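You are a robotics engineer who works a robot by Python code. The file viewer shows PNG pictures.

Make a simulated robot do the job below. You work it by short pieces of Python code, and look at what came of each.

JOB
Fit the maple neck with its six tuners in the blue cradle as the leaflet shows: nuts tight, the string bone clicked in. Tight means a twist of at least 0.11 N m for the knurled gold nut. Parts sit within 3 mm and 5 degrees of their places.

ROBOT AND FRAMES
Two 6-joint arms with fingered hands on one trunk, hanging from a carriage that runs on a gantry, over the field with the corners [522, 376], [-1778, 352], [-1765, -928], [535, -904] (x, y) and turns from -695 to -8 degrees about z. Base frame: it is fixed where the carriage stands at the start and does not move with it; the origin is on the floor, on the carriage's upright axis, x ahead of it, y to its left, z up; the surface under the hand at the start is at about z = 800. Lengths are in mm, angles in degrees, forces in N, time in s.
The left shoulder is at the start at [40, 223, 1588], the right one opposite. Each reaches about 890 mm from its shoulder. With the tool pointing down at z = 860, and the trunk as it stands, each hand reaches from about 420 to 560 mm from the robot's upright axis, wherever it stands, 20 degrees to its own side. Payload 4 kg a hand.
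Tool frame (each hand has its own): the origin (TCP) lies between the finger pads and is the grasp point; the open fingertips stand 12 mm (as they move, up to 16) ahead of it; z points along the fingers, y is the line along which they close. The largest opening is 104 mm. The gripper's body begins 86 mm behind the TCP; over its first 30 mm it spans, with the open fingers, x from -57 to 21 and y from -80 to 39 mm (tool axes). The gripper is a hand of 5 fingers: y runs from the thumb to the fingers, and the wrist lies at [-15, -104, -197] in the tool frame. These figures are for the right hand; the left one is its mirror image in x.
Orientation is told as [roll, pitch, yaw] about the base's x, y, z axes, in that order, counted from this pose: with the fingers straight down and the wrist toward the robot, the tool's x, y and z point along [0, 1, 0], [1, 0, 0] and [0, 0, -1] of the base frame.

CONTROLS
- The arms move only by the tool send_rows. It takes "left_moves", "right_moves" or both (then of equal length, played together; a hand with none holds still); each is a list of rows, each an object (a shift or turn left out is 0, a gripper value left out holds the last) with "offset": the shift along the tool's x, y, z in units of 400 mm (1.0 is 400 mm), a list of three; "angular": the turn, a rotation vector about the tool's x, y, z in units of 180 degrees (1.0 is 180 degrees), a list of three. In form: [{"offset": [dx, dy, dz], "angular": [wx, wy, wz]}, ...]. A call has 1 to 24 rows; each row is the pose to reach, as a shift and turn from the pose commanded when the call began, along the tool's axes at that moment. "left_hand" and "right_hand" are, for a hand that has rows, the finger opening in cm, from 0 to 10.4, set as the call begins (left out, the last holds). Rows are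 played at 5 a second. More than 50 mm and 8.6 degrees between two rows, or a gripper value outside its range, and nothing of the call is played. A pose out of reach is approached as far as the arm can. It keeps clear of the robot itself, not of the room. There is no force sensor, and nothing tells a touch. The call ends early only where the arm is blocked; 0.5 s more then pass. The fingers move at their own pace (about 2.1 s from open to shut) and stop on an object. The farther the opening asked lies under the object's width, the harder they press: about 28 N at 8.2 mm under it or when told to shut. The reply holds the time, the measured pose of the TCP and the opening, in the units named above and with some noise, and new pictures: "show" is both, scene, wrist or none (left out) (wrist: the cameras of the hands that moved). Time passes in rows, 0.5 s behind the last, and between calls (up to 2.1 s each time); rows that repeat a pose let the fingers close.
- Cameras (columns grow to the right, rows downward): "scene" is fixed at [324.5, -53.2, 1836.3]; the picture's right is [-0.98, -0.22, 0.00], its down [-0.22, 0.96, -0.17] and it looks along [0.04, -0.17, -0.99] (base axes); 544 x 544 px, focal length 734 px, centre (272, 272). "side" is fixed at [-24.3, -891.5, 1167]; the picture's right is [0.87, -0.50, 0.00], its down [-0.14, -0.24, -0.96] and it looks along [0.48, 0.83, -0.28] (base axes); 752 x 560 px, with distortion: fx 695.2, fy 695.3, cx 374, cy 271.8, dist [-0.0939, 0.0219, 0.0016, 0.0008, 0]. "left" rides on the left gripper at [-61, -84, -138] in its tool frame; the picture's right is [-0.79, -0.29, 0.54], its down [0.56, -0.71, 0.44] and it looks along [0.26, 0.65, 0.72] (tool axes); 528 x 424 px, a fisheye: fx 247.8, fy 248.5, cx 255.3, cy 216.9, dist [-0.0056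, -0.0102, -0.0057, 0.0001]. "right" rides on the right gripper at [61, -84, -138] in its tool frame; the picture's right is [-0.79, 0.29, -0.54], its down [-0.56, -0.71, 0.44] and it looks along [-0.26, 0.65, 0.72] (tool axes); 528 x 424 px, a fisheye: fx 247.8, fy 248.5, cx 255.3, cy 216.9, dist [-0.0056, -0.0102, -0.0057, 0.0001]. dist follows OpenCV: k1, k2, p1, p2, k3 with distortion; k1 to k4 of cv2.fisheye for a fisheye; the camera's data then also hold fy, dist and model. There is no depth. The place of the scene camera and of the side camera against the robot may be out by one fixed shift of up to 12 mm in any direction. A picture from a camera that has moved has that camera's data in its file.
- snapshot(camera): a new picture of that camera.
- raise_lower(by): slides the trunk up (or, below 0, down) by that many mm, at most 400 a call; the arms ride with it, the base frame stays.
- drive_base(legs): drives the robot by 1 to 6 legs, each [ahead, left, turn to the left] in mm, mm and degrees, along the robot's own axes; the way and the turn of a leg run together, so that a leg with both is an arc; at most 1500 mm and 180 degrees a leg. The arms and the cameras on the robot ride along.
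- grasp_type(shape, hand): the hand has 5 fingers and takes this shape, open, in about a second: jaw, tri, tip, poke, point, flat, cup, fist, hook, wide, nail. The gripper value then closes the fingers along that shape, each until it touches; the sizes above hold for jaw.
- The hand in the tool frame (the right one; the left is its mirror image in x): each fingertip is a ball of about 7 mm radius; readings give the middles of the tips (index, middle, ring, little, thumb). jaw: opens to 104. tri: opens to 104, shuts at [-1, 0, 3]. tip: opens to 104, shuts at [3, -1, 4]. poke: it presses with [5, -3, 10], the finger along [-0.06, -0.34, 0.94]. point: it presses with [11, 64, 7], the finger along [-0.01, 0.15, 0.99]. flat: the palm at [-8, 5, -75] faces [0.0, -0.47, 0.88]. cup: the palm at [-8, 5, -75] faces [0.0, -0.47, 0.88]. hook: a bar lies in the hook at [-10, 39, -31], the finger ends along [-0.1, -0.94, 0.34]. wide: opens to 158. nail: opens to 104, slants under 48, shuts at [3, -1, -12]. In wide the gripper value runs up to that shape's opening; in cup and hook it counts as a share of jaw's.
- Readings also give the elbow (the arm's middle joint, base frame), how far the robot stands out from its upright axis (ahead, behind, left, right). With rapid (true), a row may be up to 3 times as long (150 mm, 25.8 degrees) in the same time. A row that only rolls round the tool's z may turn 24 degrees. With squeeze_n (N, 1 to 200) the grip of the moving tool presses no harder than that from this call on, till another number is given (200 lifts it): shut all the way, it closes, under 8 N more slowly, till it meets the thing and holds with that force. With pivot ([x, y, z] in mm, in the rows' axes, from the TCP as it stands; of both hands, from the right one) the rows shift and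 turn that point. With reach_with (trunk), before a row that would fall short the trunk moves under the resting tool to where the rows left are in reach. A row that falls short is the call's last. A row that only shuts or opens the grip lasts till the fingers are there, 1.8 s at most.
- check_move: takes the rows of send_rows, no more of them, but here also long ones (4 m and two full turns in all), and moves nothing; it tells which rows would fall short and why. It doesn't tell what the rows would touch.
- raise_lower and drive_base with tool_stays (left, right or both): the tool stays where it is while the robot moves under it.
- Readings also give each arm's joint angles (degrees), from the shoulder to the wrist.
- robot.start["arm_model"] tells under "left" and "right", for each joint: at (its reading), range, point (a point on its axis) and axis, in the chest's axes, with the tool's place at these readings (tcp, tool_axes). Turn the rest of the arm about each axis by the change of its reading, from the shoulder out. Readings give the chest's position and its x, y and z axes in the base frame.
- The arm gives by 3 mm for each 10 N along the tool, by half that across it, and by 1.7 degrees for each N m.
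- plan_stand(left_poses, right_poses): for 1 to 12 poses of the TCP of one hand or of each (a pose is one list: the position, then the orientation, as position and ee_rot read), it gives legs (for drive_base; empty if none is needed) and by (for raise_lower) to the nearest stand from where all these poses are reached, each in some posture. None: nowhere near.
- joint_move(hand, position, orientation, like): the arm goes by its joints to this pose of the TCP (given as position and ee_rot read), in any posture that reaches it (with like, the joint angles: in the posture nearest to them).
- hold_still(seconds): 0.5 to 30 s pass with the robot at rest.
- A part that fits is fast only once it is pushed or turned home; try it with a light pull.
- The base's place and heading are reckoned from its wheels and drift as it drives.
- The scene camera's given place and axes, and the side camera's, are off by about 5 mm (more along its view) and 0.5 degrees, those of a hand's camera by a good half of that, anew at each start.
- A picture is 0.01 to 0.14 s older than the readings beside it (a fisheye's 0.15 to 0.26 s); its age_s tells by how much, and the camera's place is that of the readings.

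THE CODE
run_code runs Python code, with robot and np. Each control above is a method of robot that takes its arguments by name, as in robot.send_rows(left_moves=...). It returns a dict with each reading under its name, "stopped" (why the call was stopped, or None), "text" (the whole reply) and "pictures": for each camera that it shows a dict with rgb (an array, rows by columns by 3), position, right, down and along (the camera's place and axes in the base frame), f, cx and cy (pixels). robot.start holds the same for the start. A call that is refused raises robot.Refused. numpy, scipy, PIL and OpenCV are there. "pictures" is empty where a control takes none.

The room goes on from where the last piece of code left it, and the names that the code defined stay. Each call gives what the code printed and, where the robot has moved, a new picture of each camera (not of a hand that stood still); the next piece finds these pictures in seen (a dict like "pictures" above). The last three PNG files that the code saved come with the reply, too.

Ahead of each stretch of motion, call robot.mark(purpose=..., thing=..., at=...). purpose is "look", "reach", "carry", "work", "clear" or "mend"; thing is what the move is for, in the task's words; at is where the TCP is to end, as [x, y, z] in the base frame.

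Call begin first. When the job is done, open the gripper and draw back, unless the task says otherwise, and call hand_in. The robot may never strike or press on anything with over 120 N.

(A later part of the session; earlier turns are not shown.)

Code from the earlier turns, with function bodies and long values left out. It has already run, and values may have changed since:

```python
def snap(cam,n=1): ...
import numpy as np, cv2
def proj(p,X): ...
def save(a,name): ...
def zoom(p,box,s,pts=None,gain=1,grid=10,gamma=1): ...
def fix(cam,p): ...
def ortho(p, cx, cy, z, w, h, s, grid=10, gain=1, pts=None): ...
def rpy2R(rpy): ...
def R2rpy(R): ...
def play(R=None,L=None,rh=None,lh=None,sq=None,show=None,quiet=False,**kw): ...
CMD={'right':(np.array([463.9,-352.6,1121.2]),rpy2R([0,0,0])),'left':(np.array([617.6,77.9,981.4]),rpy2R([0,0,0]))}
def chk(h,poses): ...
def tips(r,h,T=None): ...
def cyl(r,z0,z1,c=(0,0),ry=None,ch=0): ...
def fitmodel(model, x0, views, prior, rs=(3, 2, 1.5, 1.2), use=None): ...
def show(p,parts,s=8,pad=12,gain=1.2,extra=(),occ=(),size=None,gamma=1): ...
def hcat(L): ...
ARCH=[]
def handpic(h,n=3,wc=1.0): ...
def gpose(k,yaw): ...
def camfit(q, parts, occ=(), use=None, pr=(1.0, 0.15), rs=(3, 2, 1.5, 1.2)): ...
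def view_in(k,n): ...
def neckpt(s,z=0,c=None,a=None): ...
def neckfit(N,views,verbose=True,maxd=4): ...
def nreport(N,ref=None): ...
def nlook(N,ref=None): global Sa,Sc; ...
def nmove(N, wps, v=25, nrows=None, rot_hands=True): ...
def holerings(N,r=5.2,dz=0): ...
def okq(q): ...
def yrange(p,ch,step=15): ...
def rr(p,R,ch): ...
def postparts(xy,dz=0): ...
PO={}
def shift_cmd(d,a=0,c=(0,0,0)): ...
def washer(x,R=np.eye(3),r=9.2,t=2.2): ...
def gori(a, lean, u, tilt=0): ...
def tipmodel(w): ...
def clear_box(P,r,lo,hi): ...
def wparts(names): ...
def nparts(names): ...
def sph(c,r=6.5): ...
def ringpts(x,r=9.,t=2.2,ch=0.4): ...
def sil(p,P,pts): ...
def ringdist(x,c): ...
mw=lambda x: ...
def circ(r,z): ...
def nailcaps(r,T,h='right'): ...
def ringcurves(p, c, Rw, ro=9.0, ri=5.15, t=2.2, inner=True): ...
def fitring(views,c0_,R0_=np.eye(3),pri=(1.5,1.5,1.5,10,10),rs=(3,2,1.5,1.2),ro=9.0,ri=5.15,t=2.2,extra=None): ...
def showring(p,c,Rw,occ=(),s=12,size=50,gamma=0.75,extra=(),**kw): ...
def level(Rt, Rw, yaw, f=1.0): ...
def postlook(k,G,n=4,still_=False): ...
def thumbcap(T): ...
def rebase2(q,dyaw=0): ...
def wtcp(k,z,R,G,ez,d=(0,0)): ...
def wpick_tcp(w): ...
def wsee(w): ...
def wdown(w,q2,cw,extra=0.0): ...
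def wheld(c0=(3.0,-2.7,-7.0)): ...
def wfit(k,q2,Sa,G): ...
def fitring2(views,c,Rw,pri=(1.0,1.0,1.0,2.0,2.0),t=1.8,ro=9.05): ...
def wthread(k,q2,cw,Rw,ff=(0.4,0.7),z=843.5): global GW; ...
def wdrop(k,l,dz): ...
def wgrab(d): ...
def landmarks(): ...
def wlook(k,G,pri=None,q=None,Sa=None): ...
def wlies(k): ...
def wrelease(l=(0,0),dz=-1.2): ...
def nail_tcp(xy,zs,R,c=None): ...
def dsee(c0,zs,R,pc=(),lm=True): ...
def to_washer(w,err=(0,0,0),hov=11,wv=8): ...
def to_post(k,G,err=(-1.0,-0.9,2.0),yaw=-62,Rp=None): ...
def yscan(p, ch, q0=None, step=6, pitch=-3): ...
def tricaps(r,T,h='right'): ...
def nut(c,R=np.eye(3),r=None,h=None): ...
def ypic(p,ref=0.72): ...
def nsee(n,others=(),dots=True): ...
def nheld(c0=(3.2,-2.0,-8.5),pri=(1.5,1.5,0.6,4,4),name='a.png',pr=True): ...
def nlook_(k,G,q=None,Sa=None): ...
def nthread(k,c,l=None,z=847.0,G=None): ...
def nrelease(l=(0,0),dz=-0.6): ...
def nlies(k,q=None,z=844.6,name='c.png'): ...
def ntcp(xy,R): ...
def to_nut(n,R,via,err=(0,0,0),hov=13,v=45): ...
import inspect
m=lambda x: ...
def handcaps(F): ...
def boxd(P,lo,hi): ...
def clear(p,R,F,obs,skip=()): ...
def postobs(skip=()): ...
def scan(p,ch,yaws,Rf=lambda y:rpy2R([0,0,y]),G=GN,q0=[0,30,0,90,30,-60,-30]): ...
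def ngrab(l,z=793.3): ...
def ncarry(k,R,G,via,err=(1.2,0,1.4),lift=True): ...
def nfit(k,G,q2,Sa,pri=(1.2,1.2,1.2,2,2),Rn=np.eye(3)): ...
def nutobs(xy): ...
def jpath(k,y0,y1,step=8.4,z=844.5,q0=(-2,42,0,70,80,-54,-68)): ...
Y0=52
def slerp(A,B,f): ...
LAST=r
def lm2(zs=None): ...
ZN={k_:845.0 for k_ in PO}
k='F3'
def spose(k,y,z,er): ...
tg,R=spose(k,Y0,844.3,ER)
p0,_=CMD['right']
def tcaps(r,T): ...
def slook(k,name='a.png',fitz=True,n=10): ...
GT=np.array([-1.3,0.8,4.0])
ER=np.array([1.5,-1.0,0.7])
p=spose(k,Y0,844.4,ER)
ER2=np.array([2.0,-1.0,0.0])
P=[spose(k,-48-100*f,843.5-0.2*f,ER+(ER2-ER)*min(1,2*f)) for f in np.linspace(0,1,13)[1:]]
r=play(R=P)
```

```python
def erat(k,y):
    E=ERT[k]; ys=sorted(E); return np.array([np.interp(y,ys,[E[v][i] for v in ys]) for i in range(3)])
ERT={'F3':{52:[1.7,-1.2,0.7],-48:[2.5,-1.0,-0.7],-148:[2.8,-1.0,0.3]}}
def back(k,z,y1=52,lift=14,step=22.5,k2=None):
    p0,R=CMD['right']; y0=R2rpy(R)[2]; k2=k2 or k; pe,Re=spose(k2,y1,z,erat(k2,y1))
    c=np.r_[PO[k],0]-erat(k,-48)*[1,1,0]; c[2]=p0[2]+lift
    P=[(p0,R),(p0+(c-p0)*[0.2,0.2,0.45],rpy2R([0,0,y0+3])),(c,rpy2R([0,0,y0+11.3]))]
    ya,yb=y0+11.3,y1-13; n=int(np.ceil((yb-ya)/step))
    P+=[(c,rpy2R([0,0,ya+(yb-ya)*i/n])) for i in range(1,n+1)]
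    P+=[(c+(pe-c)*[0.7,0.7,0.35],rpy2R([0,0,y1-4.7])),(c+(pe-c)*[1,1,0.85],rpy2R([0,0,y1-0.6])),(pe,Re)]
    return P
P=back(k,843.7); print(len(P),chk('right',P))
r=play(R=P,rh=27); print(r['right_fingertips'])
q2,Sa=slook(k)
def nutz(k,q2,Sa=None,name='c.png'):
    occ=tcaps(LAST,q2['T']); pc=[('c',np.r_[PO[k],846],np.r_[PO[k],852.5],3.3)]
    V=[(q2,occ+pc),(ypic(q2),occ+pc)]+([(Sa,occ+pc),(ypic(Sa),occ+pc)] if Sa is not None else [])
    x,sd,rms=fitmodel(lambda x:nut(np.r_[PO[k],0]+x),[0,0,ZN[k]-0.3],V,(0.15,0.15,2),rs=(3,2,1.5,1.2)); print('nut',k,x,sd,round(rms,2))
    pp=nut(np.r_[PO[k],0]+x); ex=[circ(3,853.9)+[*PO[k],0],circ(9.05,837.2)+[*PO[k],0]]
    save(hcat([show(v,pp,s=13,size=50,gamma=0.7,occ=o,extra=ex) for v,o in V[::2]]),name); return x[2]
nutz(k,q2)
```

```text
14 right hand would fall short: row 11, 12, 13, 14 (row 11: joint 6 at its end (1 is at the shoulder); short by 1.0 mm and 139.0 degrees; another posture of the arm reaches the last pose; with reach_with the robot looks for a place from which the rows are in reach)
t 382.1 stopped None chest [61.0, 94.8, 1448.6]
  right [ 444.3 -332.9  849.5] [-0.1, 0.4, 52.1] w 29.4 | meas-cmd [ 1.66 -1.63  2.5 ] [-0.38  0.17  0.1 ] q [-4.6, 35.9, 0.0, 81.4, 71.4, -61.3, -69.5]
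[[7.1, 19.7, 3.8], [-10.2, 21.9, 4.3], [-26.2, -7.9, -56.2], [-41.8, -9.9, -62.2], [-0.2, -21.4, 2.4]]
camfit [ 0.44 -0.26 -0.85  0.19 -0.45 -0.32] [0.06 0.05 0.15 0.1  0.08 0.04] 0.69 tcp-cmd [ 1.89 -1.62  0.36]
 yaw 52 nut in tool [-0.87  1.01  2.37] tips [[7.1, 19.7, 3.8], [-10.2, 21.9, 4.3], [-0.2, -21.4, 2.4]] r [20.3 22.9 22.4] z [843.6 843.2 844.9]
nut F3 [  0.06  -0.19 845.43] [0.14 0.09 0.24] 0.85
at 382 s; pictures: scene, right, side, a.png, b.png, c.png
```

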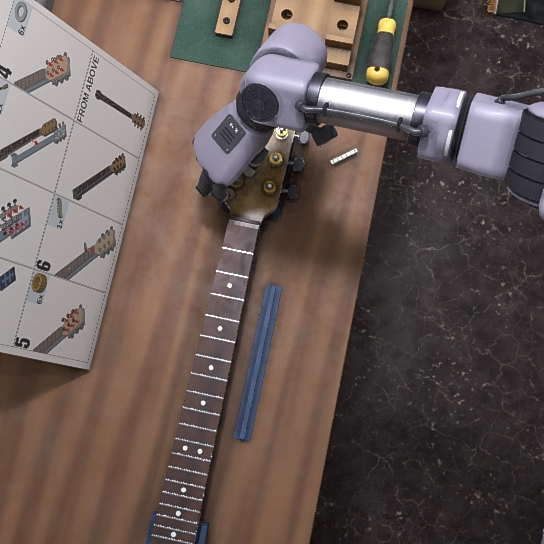

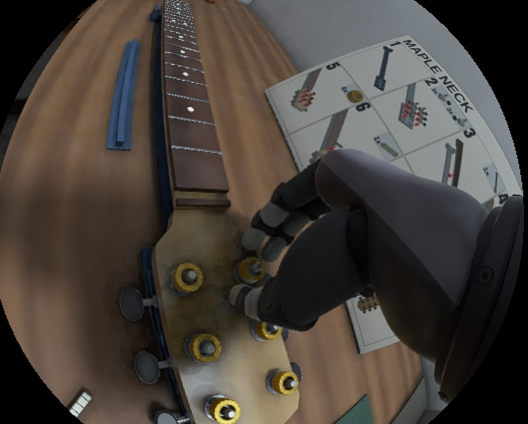

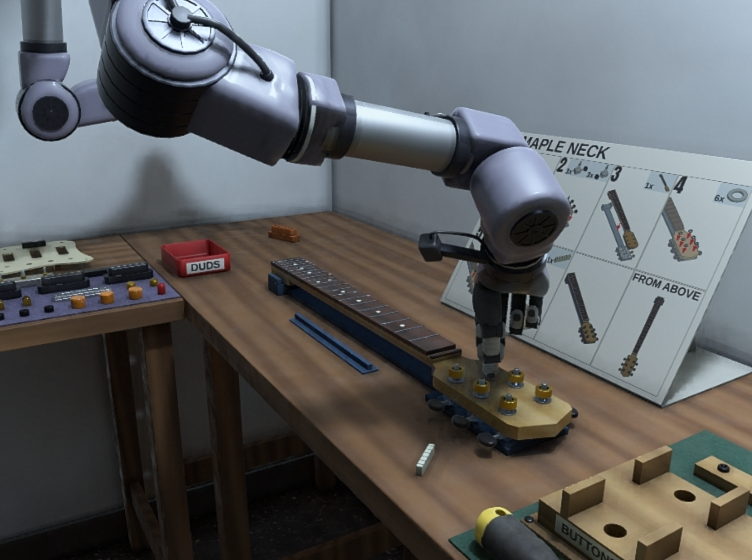

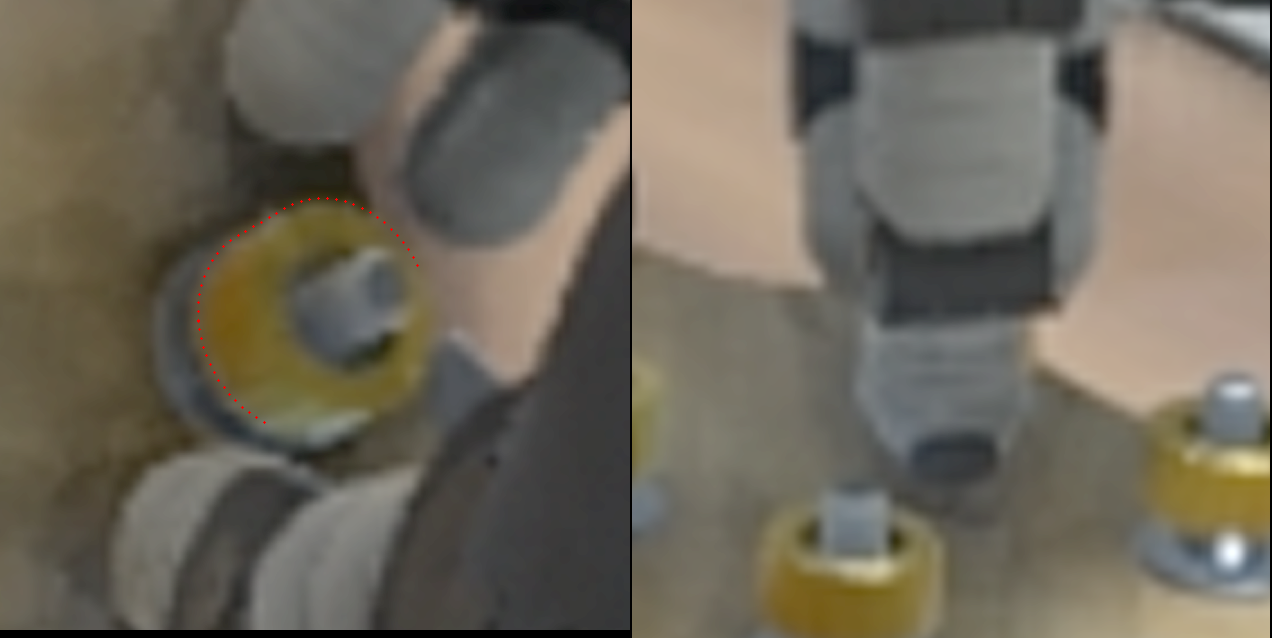

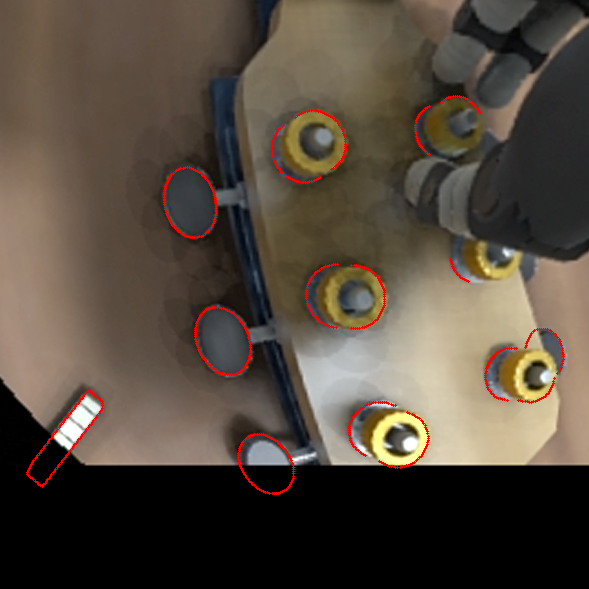

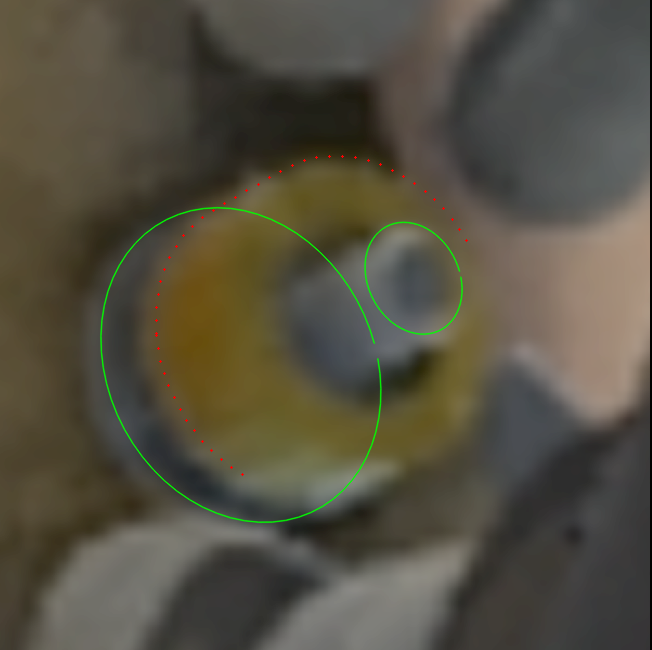

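```python
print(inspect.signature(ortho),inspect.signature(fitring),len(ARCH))
for i in range(-6,0): print(i,ARCH[i]['T'][0].round(1),np.round(R2rpy(ARCH[i]['T'][1]),0))
def patch(q,k,z,half=15,s=22):
    g=(np.arange(2*half*s)+0.5)/s-half; X,Y=np.meshgrid(g,-g); P=np.c_[PO[k][0]+X.ravel(),PO[k][1]+Y.ravel(),np.full(X.size,z)]
    uv=proj(q,P).reshape(X.shape+(2,)).astype(np.float32)
    a=cv2.remap(q['rgb'].astype(np.float32),uv[...,0]-0.0,uv[...,1]-0.0,cv2.INTER_CUBIC); a=np.clip(a/np.percentile(a,99.5),0,1)**0.8*255
    a=np.ascontiguousarray(a.astype(np.uint8)); c=half*s
    for r_ in(8.4,5): cv2.circle(a,(c,c),int(r_*s),(255,0,0),1)
    w=proj(q,circ(3,853.9)+[*PO[k],0])
    for X_ in (circ(3,853.9)+[*PO[k],0],circ(9.05,837.2)+[*PO[k],0]):
        C=np.array(q['position']); Z=C+(X_-C)*((z-C[2])/(X_[:,2:]-C[2])); pts=np.c_[(Z[:,0]-PO[k][0]+half)*s,(half-(Z[:,1]-PO[k][1]))*s]
        cv2.polylines(a,[np.round(pts).astype(np.int32)],True,(0,255,0),1)
    return a
def refit(q,r,skip):
    L=landmarks()
    for k_ in PO:
        L+=[cyl(9.05,835.5,837.5,PO[k_],ch=0.4)]+nut(np.r_[PO[k_],ZN[k_]])
    return camfit(q,L,tcaps(r,q['T']),pr=(2,0.15),rs=(4,3,2,1.5,1.2))
qa=refit(ARCH[-4],LAST,k); qb=refit(ARCH[-1],LAST,k)
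save(hcat([patch(qa,k,849),patch(qb,k,849)]),'a.png')
```

```text
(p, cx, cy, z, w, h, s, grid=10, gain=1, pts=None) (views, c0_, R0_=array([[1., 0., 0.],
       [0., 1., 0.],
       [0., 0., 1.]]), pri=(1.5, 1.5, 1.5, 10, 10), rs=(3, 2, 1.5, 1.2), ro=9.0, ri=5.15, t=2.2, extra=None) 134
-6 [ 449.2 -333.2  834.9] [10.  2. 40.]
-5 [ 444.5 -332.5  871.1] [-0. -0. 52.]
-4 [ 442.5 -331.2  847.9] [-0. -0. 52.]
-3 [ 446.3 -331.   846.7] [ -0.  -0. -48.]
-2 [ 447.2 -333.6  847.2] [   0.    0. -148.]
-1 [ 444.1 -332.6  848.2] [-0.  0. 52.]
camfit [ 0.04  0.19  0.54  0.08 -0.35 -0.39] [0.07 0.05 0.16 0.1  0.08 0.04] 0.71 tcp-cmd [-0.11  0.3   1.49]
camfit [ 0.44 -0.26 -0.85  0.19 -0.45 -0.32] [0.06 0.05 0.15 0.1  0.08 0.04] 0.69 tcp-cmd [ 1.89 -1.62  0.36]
at 382 s; pictures: a.png
```

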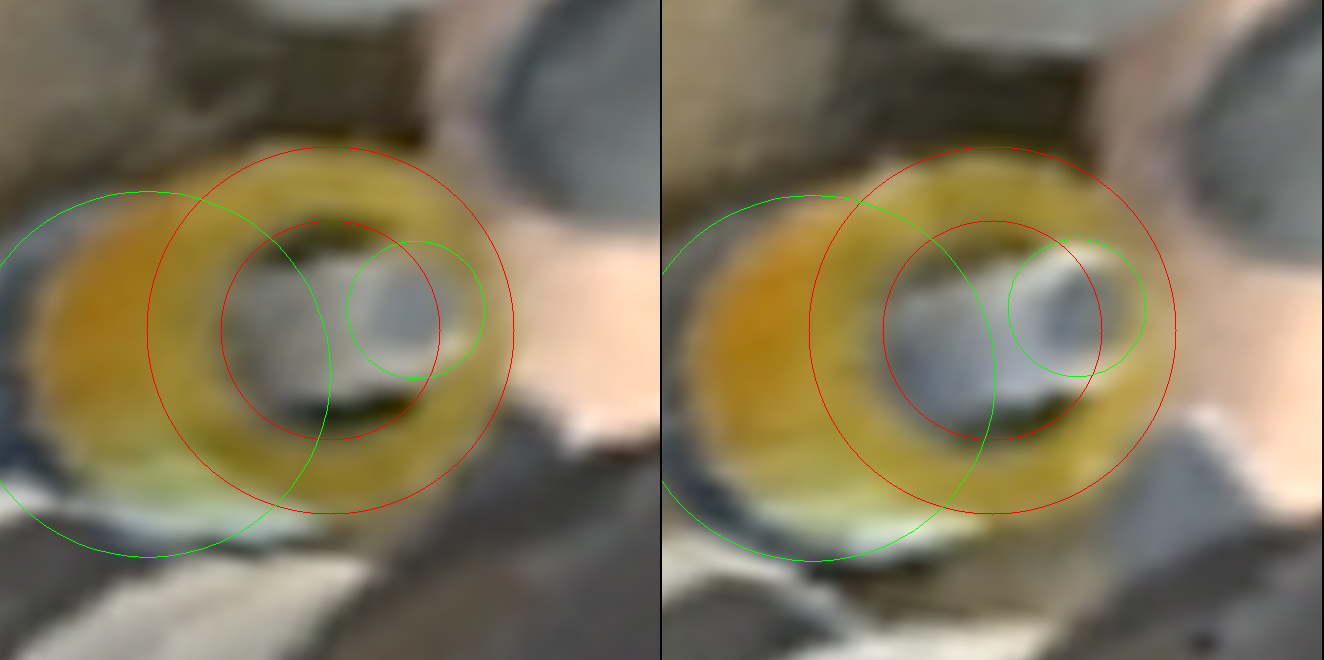

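```python
YA,YB=50,-137; TURN={k_:0 for k_ in PO}; TURN['F3']=200
def stroke(k,z,dz=-0.5,sq=9,ya=None,yb=YB,wait=2,step=8.55):
    p0,R=CMD['right']; ya=R2rpy(R)[2]; n=int(np.ceil((ya-yb)/step)); 
    if n>24-wait: n=24-wait; yb=ya-n*step
    P=[spose(k,ya,z,erat(k,ya))]*wait+[spose(k,ya+(yb-ya)*f,z+dz*f,erat(k,ya+(yb-ya)*f)) for f in np.linspace(0,1,n+1)[1:]]
    r=play(R=P,rh=0,sq=sq,quiet=True); TURN[k]+=ya-yb; F=np.array(r['right_fingertips'])
    print('stroke',k,'to %.0f'%yb,r['stopped'],'w',r['right_gripper_width'],F[[0,1,4]].tolist(),'meas-cmd',(np.array(r['right_position'])-CMD['right'][0]).round(1),r['right_ee_rot'],'total %.0f'%TURN[k]); return r
def ret(k,z,**kw):
    r=play(R=back(k,z,y1=YA,**kw),rh=27,quiet=True); assert r['stopped'] is None and abs(r['right_ee_rot'][2]-YA)<2,r['text']; return r
r=stroke(k,843.7); r=ret(k,843.3)
r=stroke(k,843.3); r=ret(k,843.0)
q2,Sa=slook(k); save(hcat([patch(qa,k,849),patch(q2,k,849)]),'c.png')
```

```text
stroke F3 to -136 None w 7.8 [[5.8, 9.7, 3.8], [-10.5, 9.1, 4.5], [1.6, -14.4, 2.9]] meas-cmd [ 2.6 -2.8  1.6] [0.4, -0.4, -136.1] total 388
stroke F3 to -137 None w 11.5 [[7.1, 12.3, 3.6], [-9.8, 10.6, 2.9], [0.0, -11.7, 2.0]] meas-cmd [ 2.1 -0.9 -0.2] [0.6, 0.0, -137.4] total 575
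camfit [ 1.39  0.26 -1.3   0.03 -0.32 -0.16] [0.06 0.05 0.17 0.1  0.08 0.04] 0.7 tcp-cmd [ 2.95 -1.08 -1.06]
 yaw 50 nut in tool [-0.43 -0.08  0.27] tips [[7.0, 20.5, 3.6], [-10.4, 21.0, 3.5], [-0.2, -21.3, 2.9]] r [21.9 23.3 21.2] z [841.7 841.9 842.3]
at 403 s; pictures: scene, side, a.png, b.png, c.png
```

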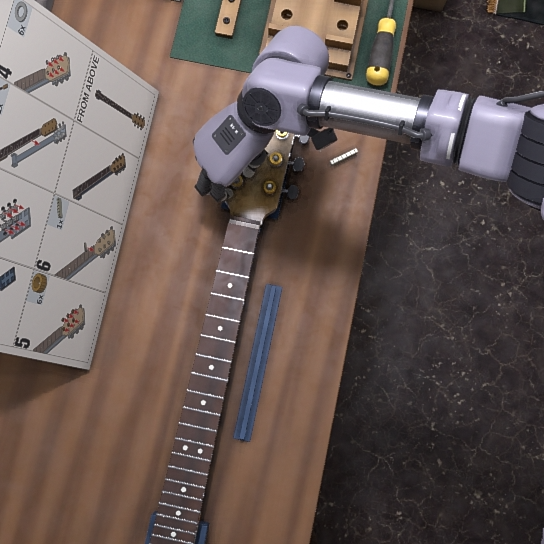

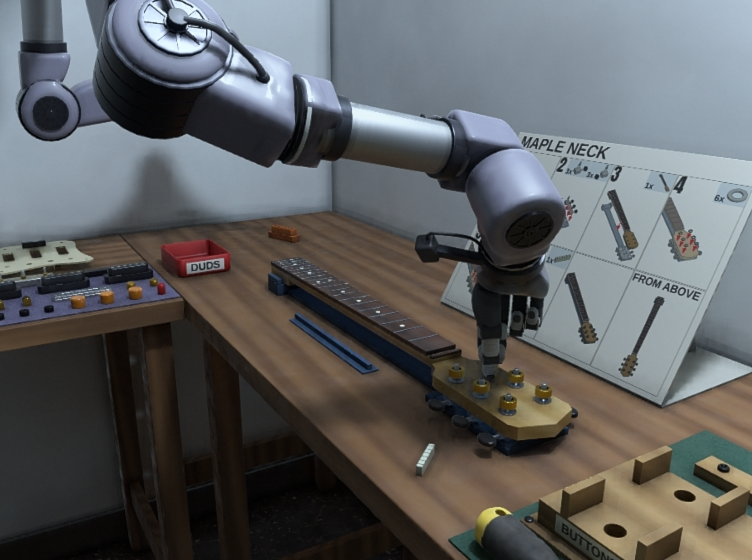

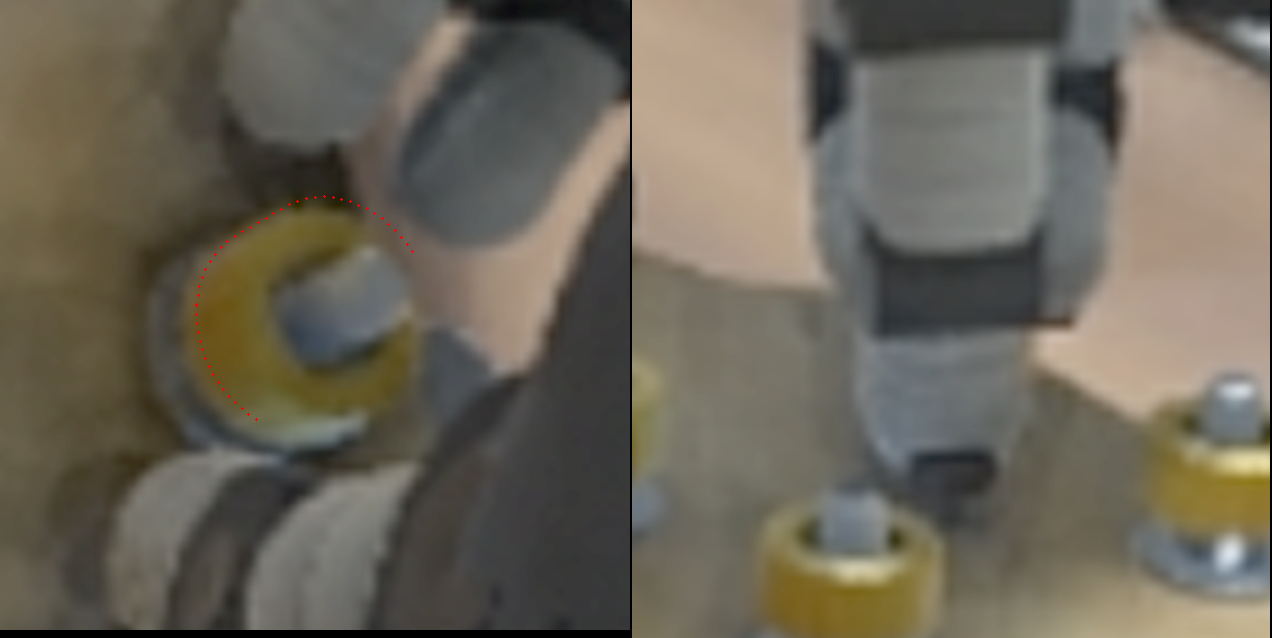

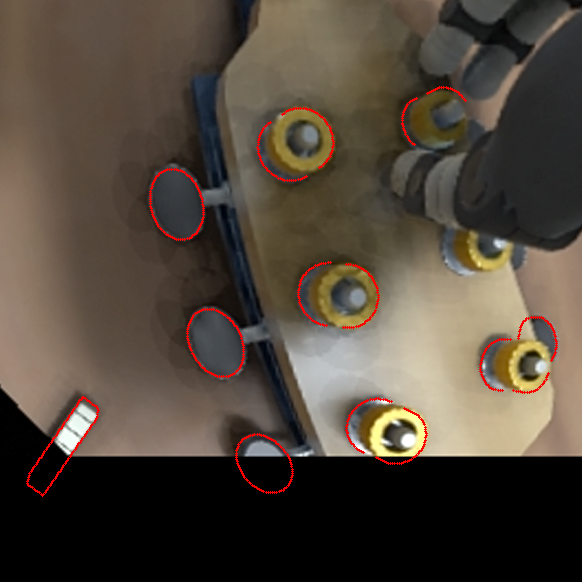

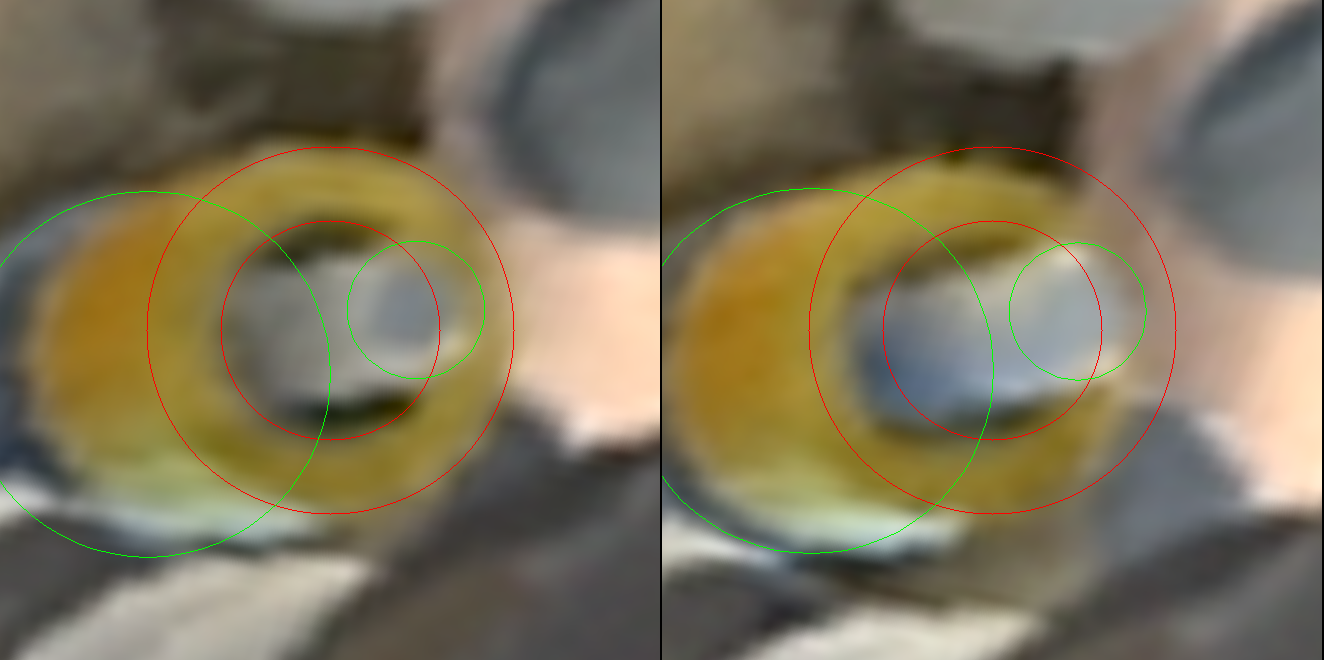

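```python
ERT['F3']={52:[2.2,-1.2,0.1],-48:[2.5,-1.0,-0.6],-148:[2.6,-1.0,0.2]}
ZN[k]=843.1
r=stroke(k,842.9,dz=-0.3); r=ret(k,842.8)
r=stroke(k,842.7,dz=-0.2); r=ret(k,842.7)
ZN[k]=841.8
q2,Sa=slook(k); QF3=[qa,qb,q2]; save(hcat([patch(qa,k,849),patch(q2,k,845.7)]),'c.png')
```

```text
stroke F3 to -137 None w 11.8 [[6.6, 11.3, 3.8], [-10.0, 11.0, 3.0], [-0.1, -12.4, 3.7]] meas-cmd [ 2.8 -1.7  0.1] [-0.1, -0.1, -137.2] total 762
stroke F3 to -137 None w 10.3 [[6.0, 10.9, 2.7], [-10.4, 12.3, 2.3], [0.4, -12.1, 3.4]] meas-cmd [ 3.  -2.2  1.9] [0.2, -0.1, -137.4] total 949
camfit [ 0.99  0.47 -0.83  0.08 -0.35 -0.22] [0.06 0.05 0.16 0.1  0.08 0.04] 0.64 tcp-cmd [ 2.88 -1.84 -0.54]
 yaw 50 nut in tool [-0.33  0.84  4.28] tips [[7.1, 20.6, 4.6], [-9.4, 21.0, 3.0], [-0.5, -22.9, 3.2]] r [21.1 22.1 23.7] z [841.5 843.3 842.7]
at 424 s; pictures: scene, side, a.png, b.png, c.png
```

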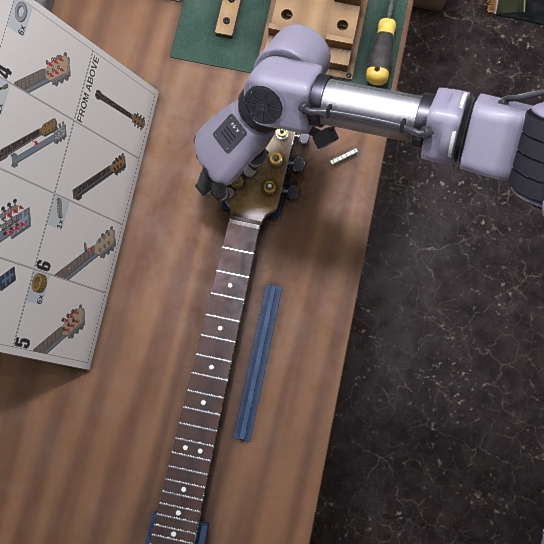

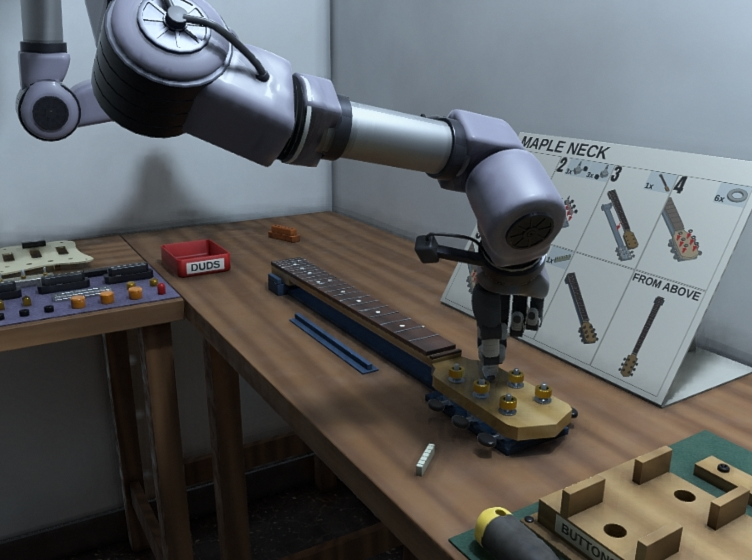

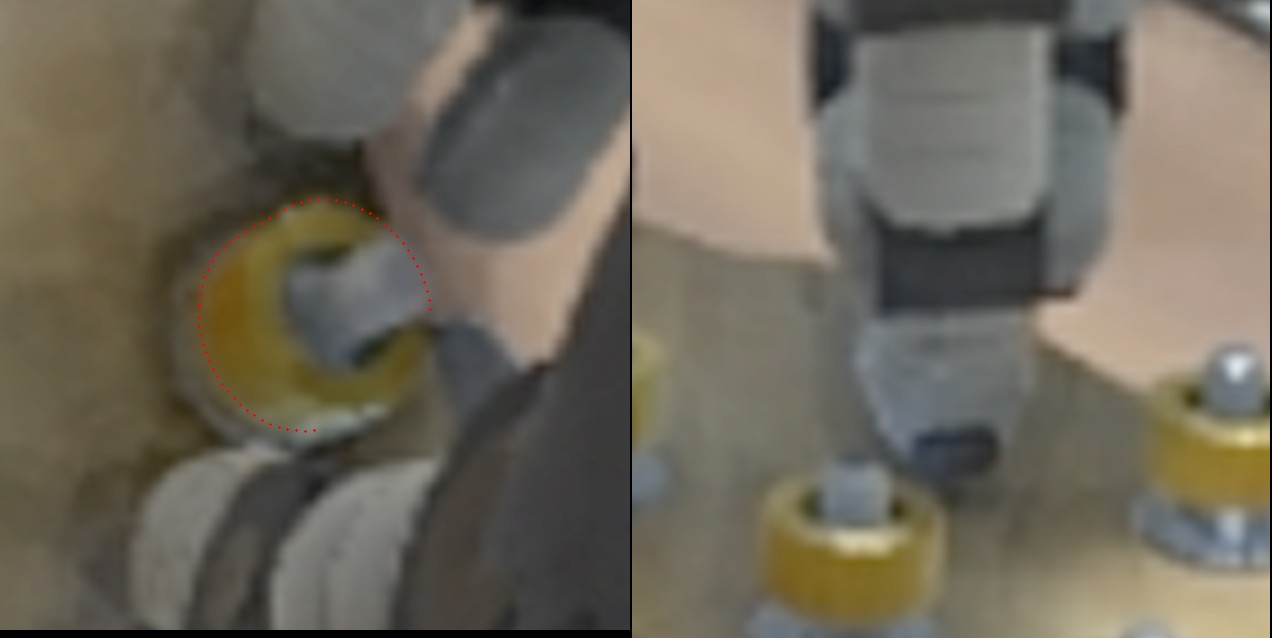

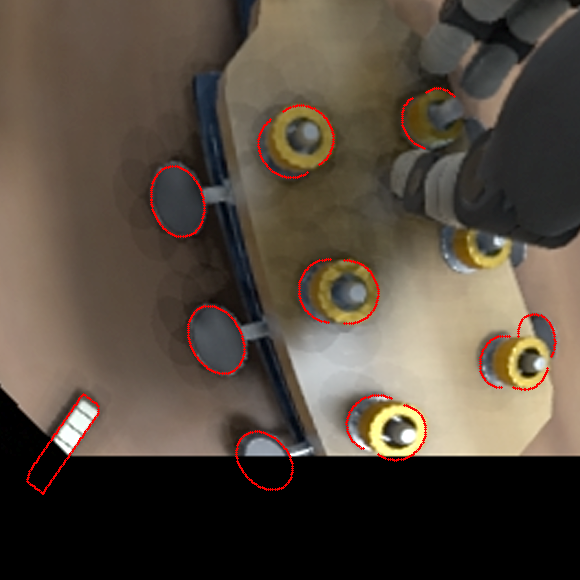

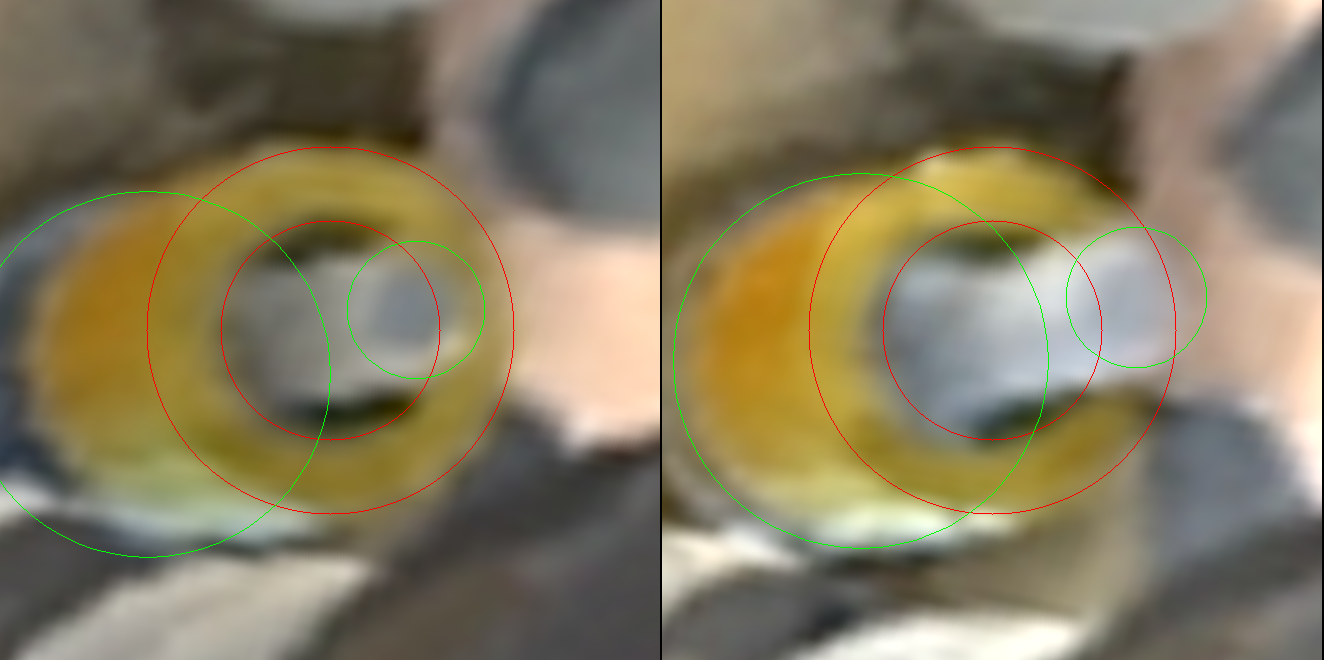

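```python
ZN[k]=841.4
r=stroke(k,842.6,dz=0,sq=18,yb=-48)
q2,Sa=slook(k,n=16); QF3.append(q2)
save(zoom(Sa,(470,345,530,390),16,gamma=0.7),'c.png')
```

```text
stroke F3 to -48 None w 8.6 [[5.9, 8.0, 2.3], [-9.7, 8.5, 3.6], [-0.2, -6.5, 0.7]] meas-cmd [ 3.8 -1.7  4. ] [0.1, -0.3, -48.2] total 1047
camfit [ 0.13  0.94 -2.03  0.09  0.4   0.57] [0.1  0.17 0.21 0.13 0.1  0.1 ] 0.75 tcp-cmd [ 1.89 -0.29  0.32]
 yaw -48 nut in tool [-1.32  1.74  6.12] tips [[5.9, 8.0, 2.3], [-9.7, 8.5, 3.6], [-0.2, -6.5, 0.7]] r [ 9.6 10.8  8.3] z [845.2 843.9 846.8]
at 427 s; pictures: scene, right, side, a.png, b.png, c.png
```

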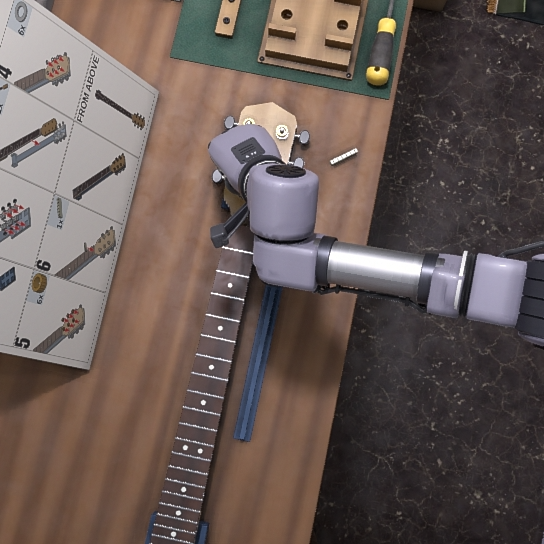

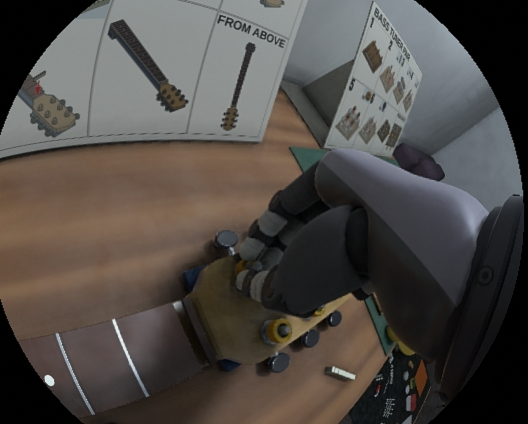

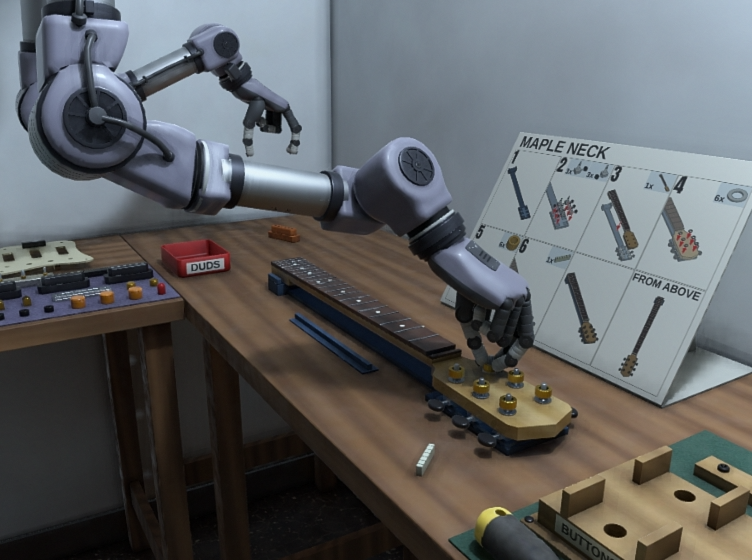

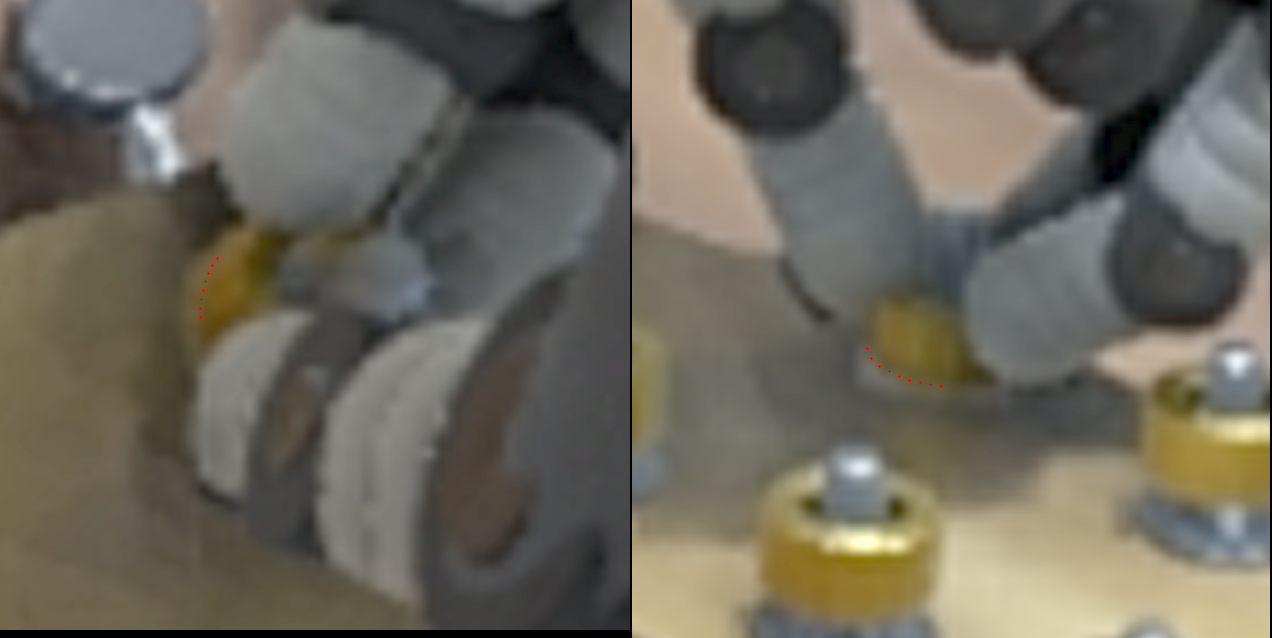

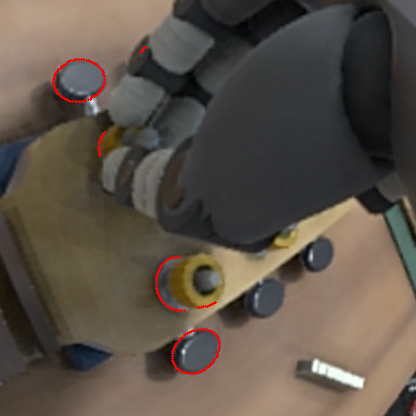

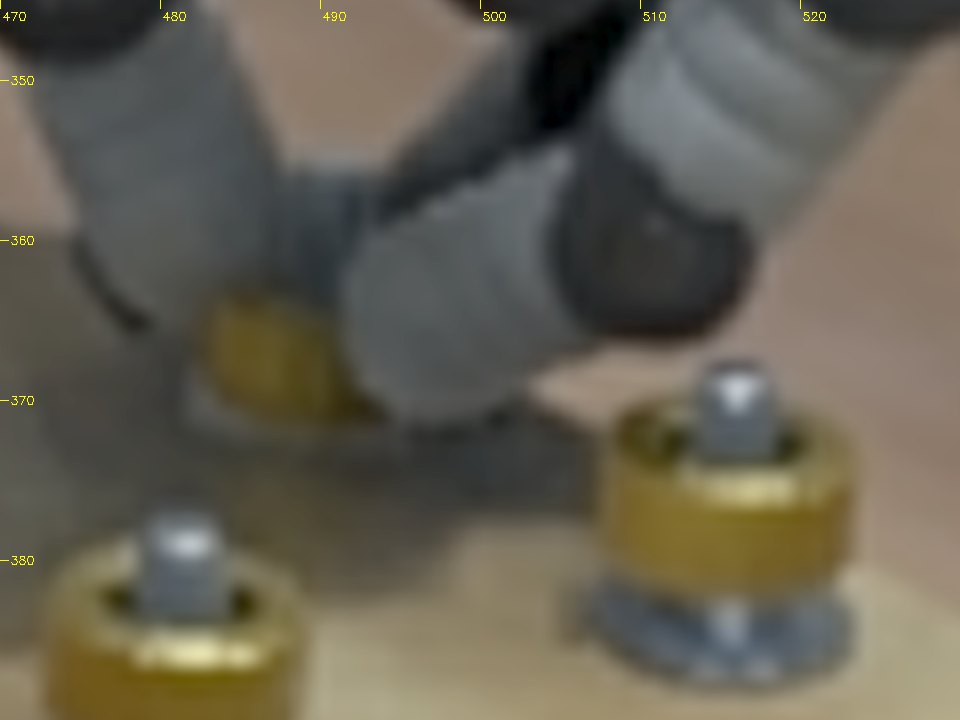

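```python
def spose(k,y,z,er,pitch=0): R=rpy2R([0,pitch,y]); return (np.r_[PO[k],z]-R@GT-np.array(er),R)
robot.mark(purpose='mend',thing='knurled gold nut',at=spose(k,-48,841,[0,0,0],-4)[0].tolist())
p0=CMD['right']; e=erat(k,-48)
r=play(R=[p0,p0,spose(k,-48,842.2,e,-2),spose(k,-48,841.2,e,-4),spose(k,-48,840.6,e,-4)],rh=25)
ZN[k]=841.1
q2,Sa=slook(k,n=16); QF3.append(q2)
save(hcat([zoom(Sa,(470,345,520,390),16,gamma=0.7),patch(q2,k,845.0)]),'c.png')
```

```text
t 429.3 stopped None chest [61.0, 94.9, 1448.7]
  right [ 446.8 -331.5  847.8] [-0.1, -4.2, -48.1] w 24.4 | meas-cmd [ 3.2  -1.53  2.67] [-0.22 -0.06 -0.11] q [-12.6, 11.4, 0.0, 86.8, -27.2, -50.9, 66.4]
camfit [ 0.61  0.88 -1.12 -0.04  0.3   0.32] [0.12 0.2  0.23 0.14 0.11 0.1 ] 0.72 tcp-cmd [ 2.61 -0.19  0.78]
 yaw -48 nut in tool [-1.9   1.26  4.92] tips [[6.5, 20.4, 3.8], [-9.9, 19.7, 3.2], [0.1, -20.6, 3.1]] r [20.8 19.9 22. ] z [843.5 844.1 841.4]
at 429 s; pictures: scene, right, side, a.png, b.png, c.png
```

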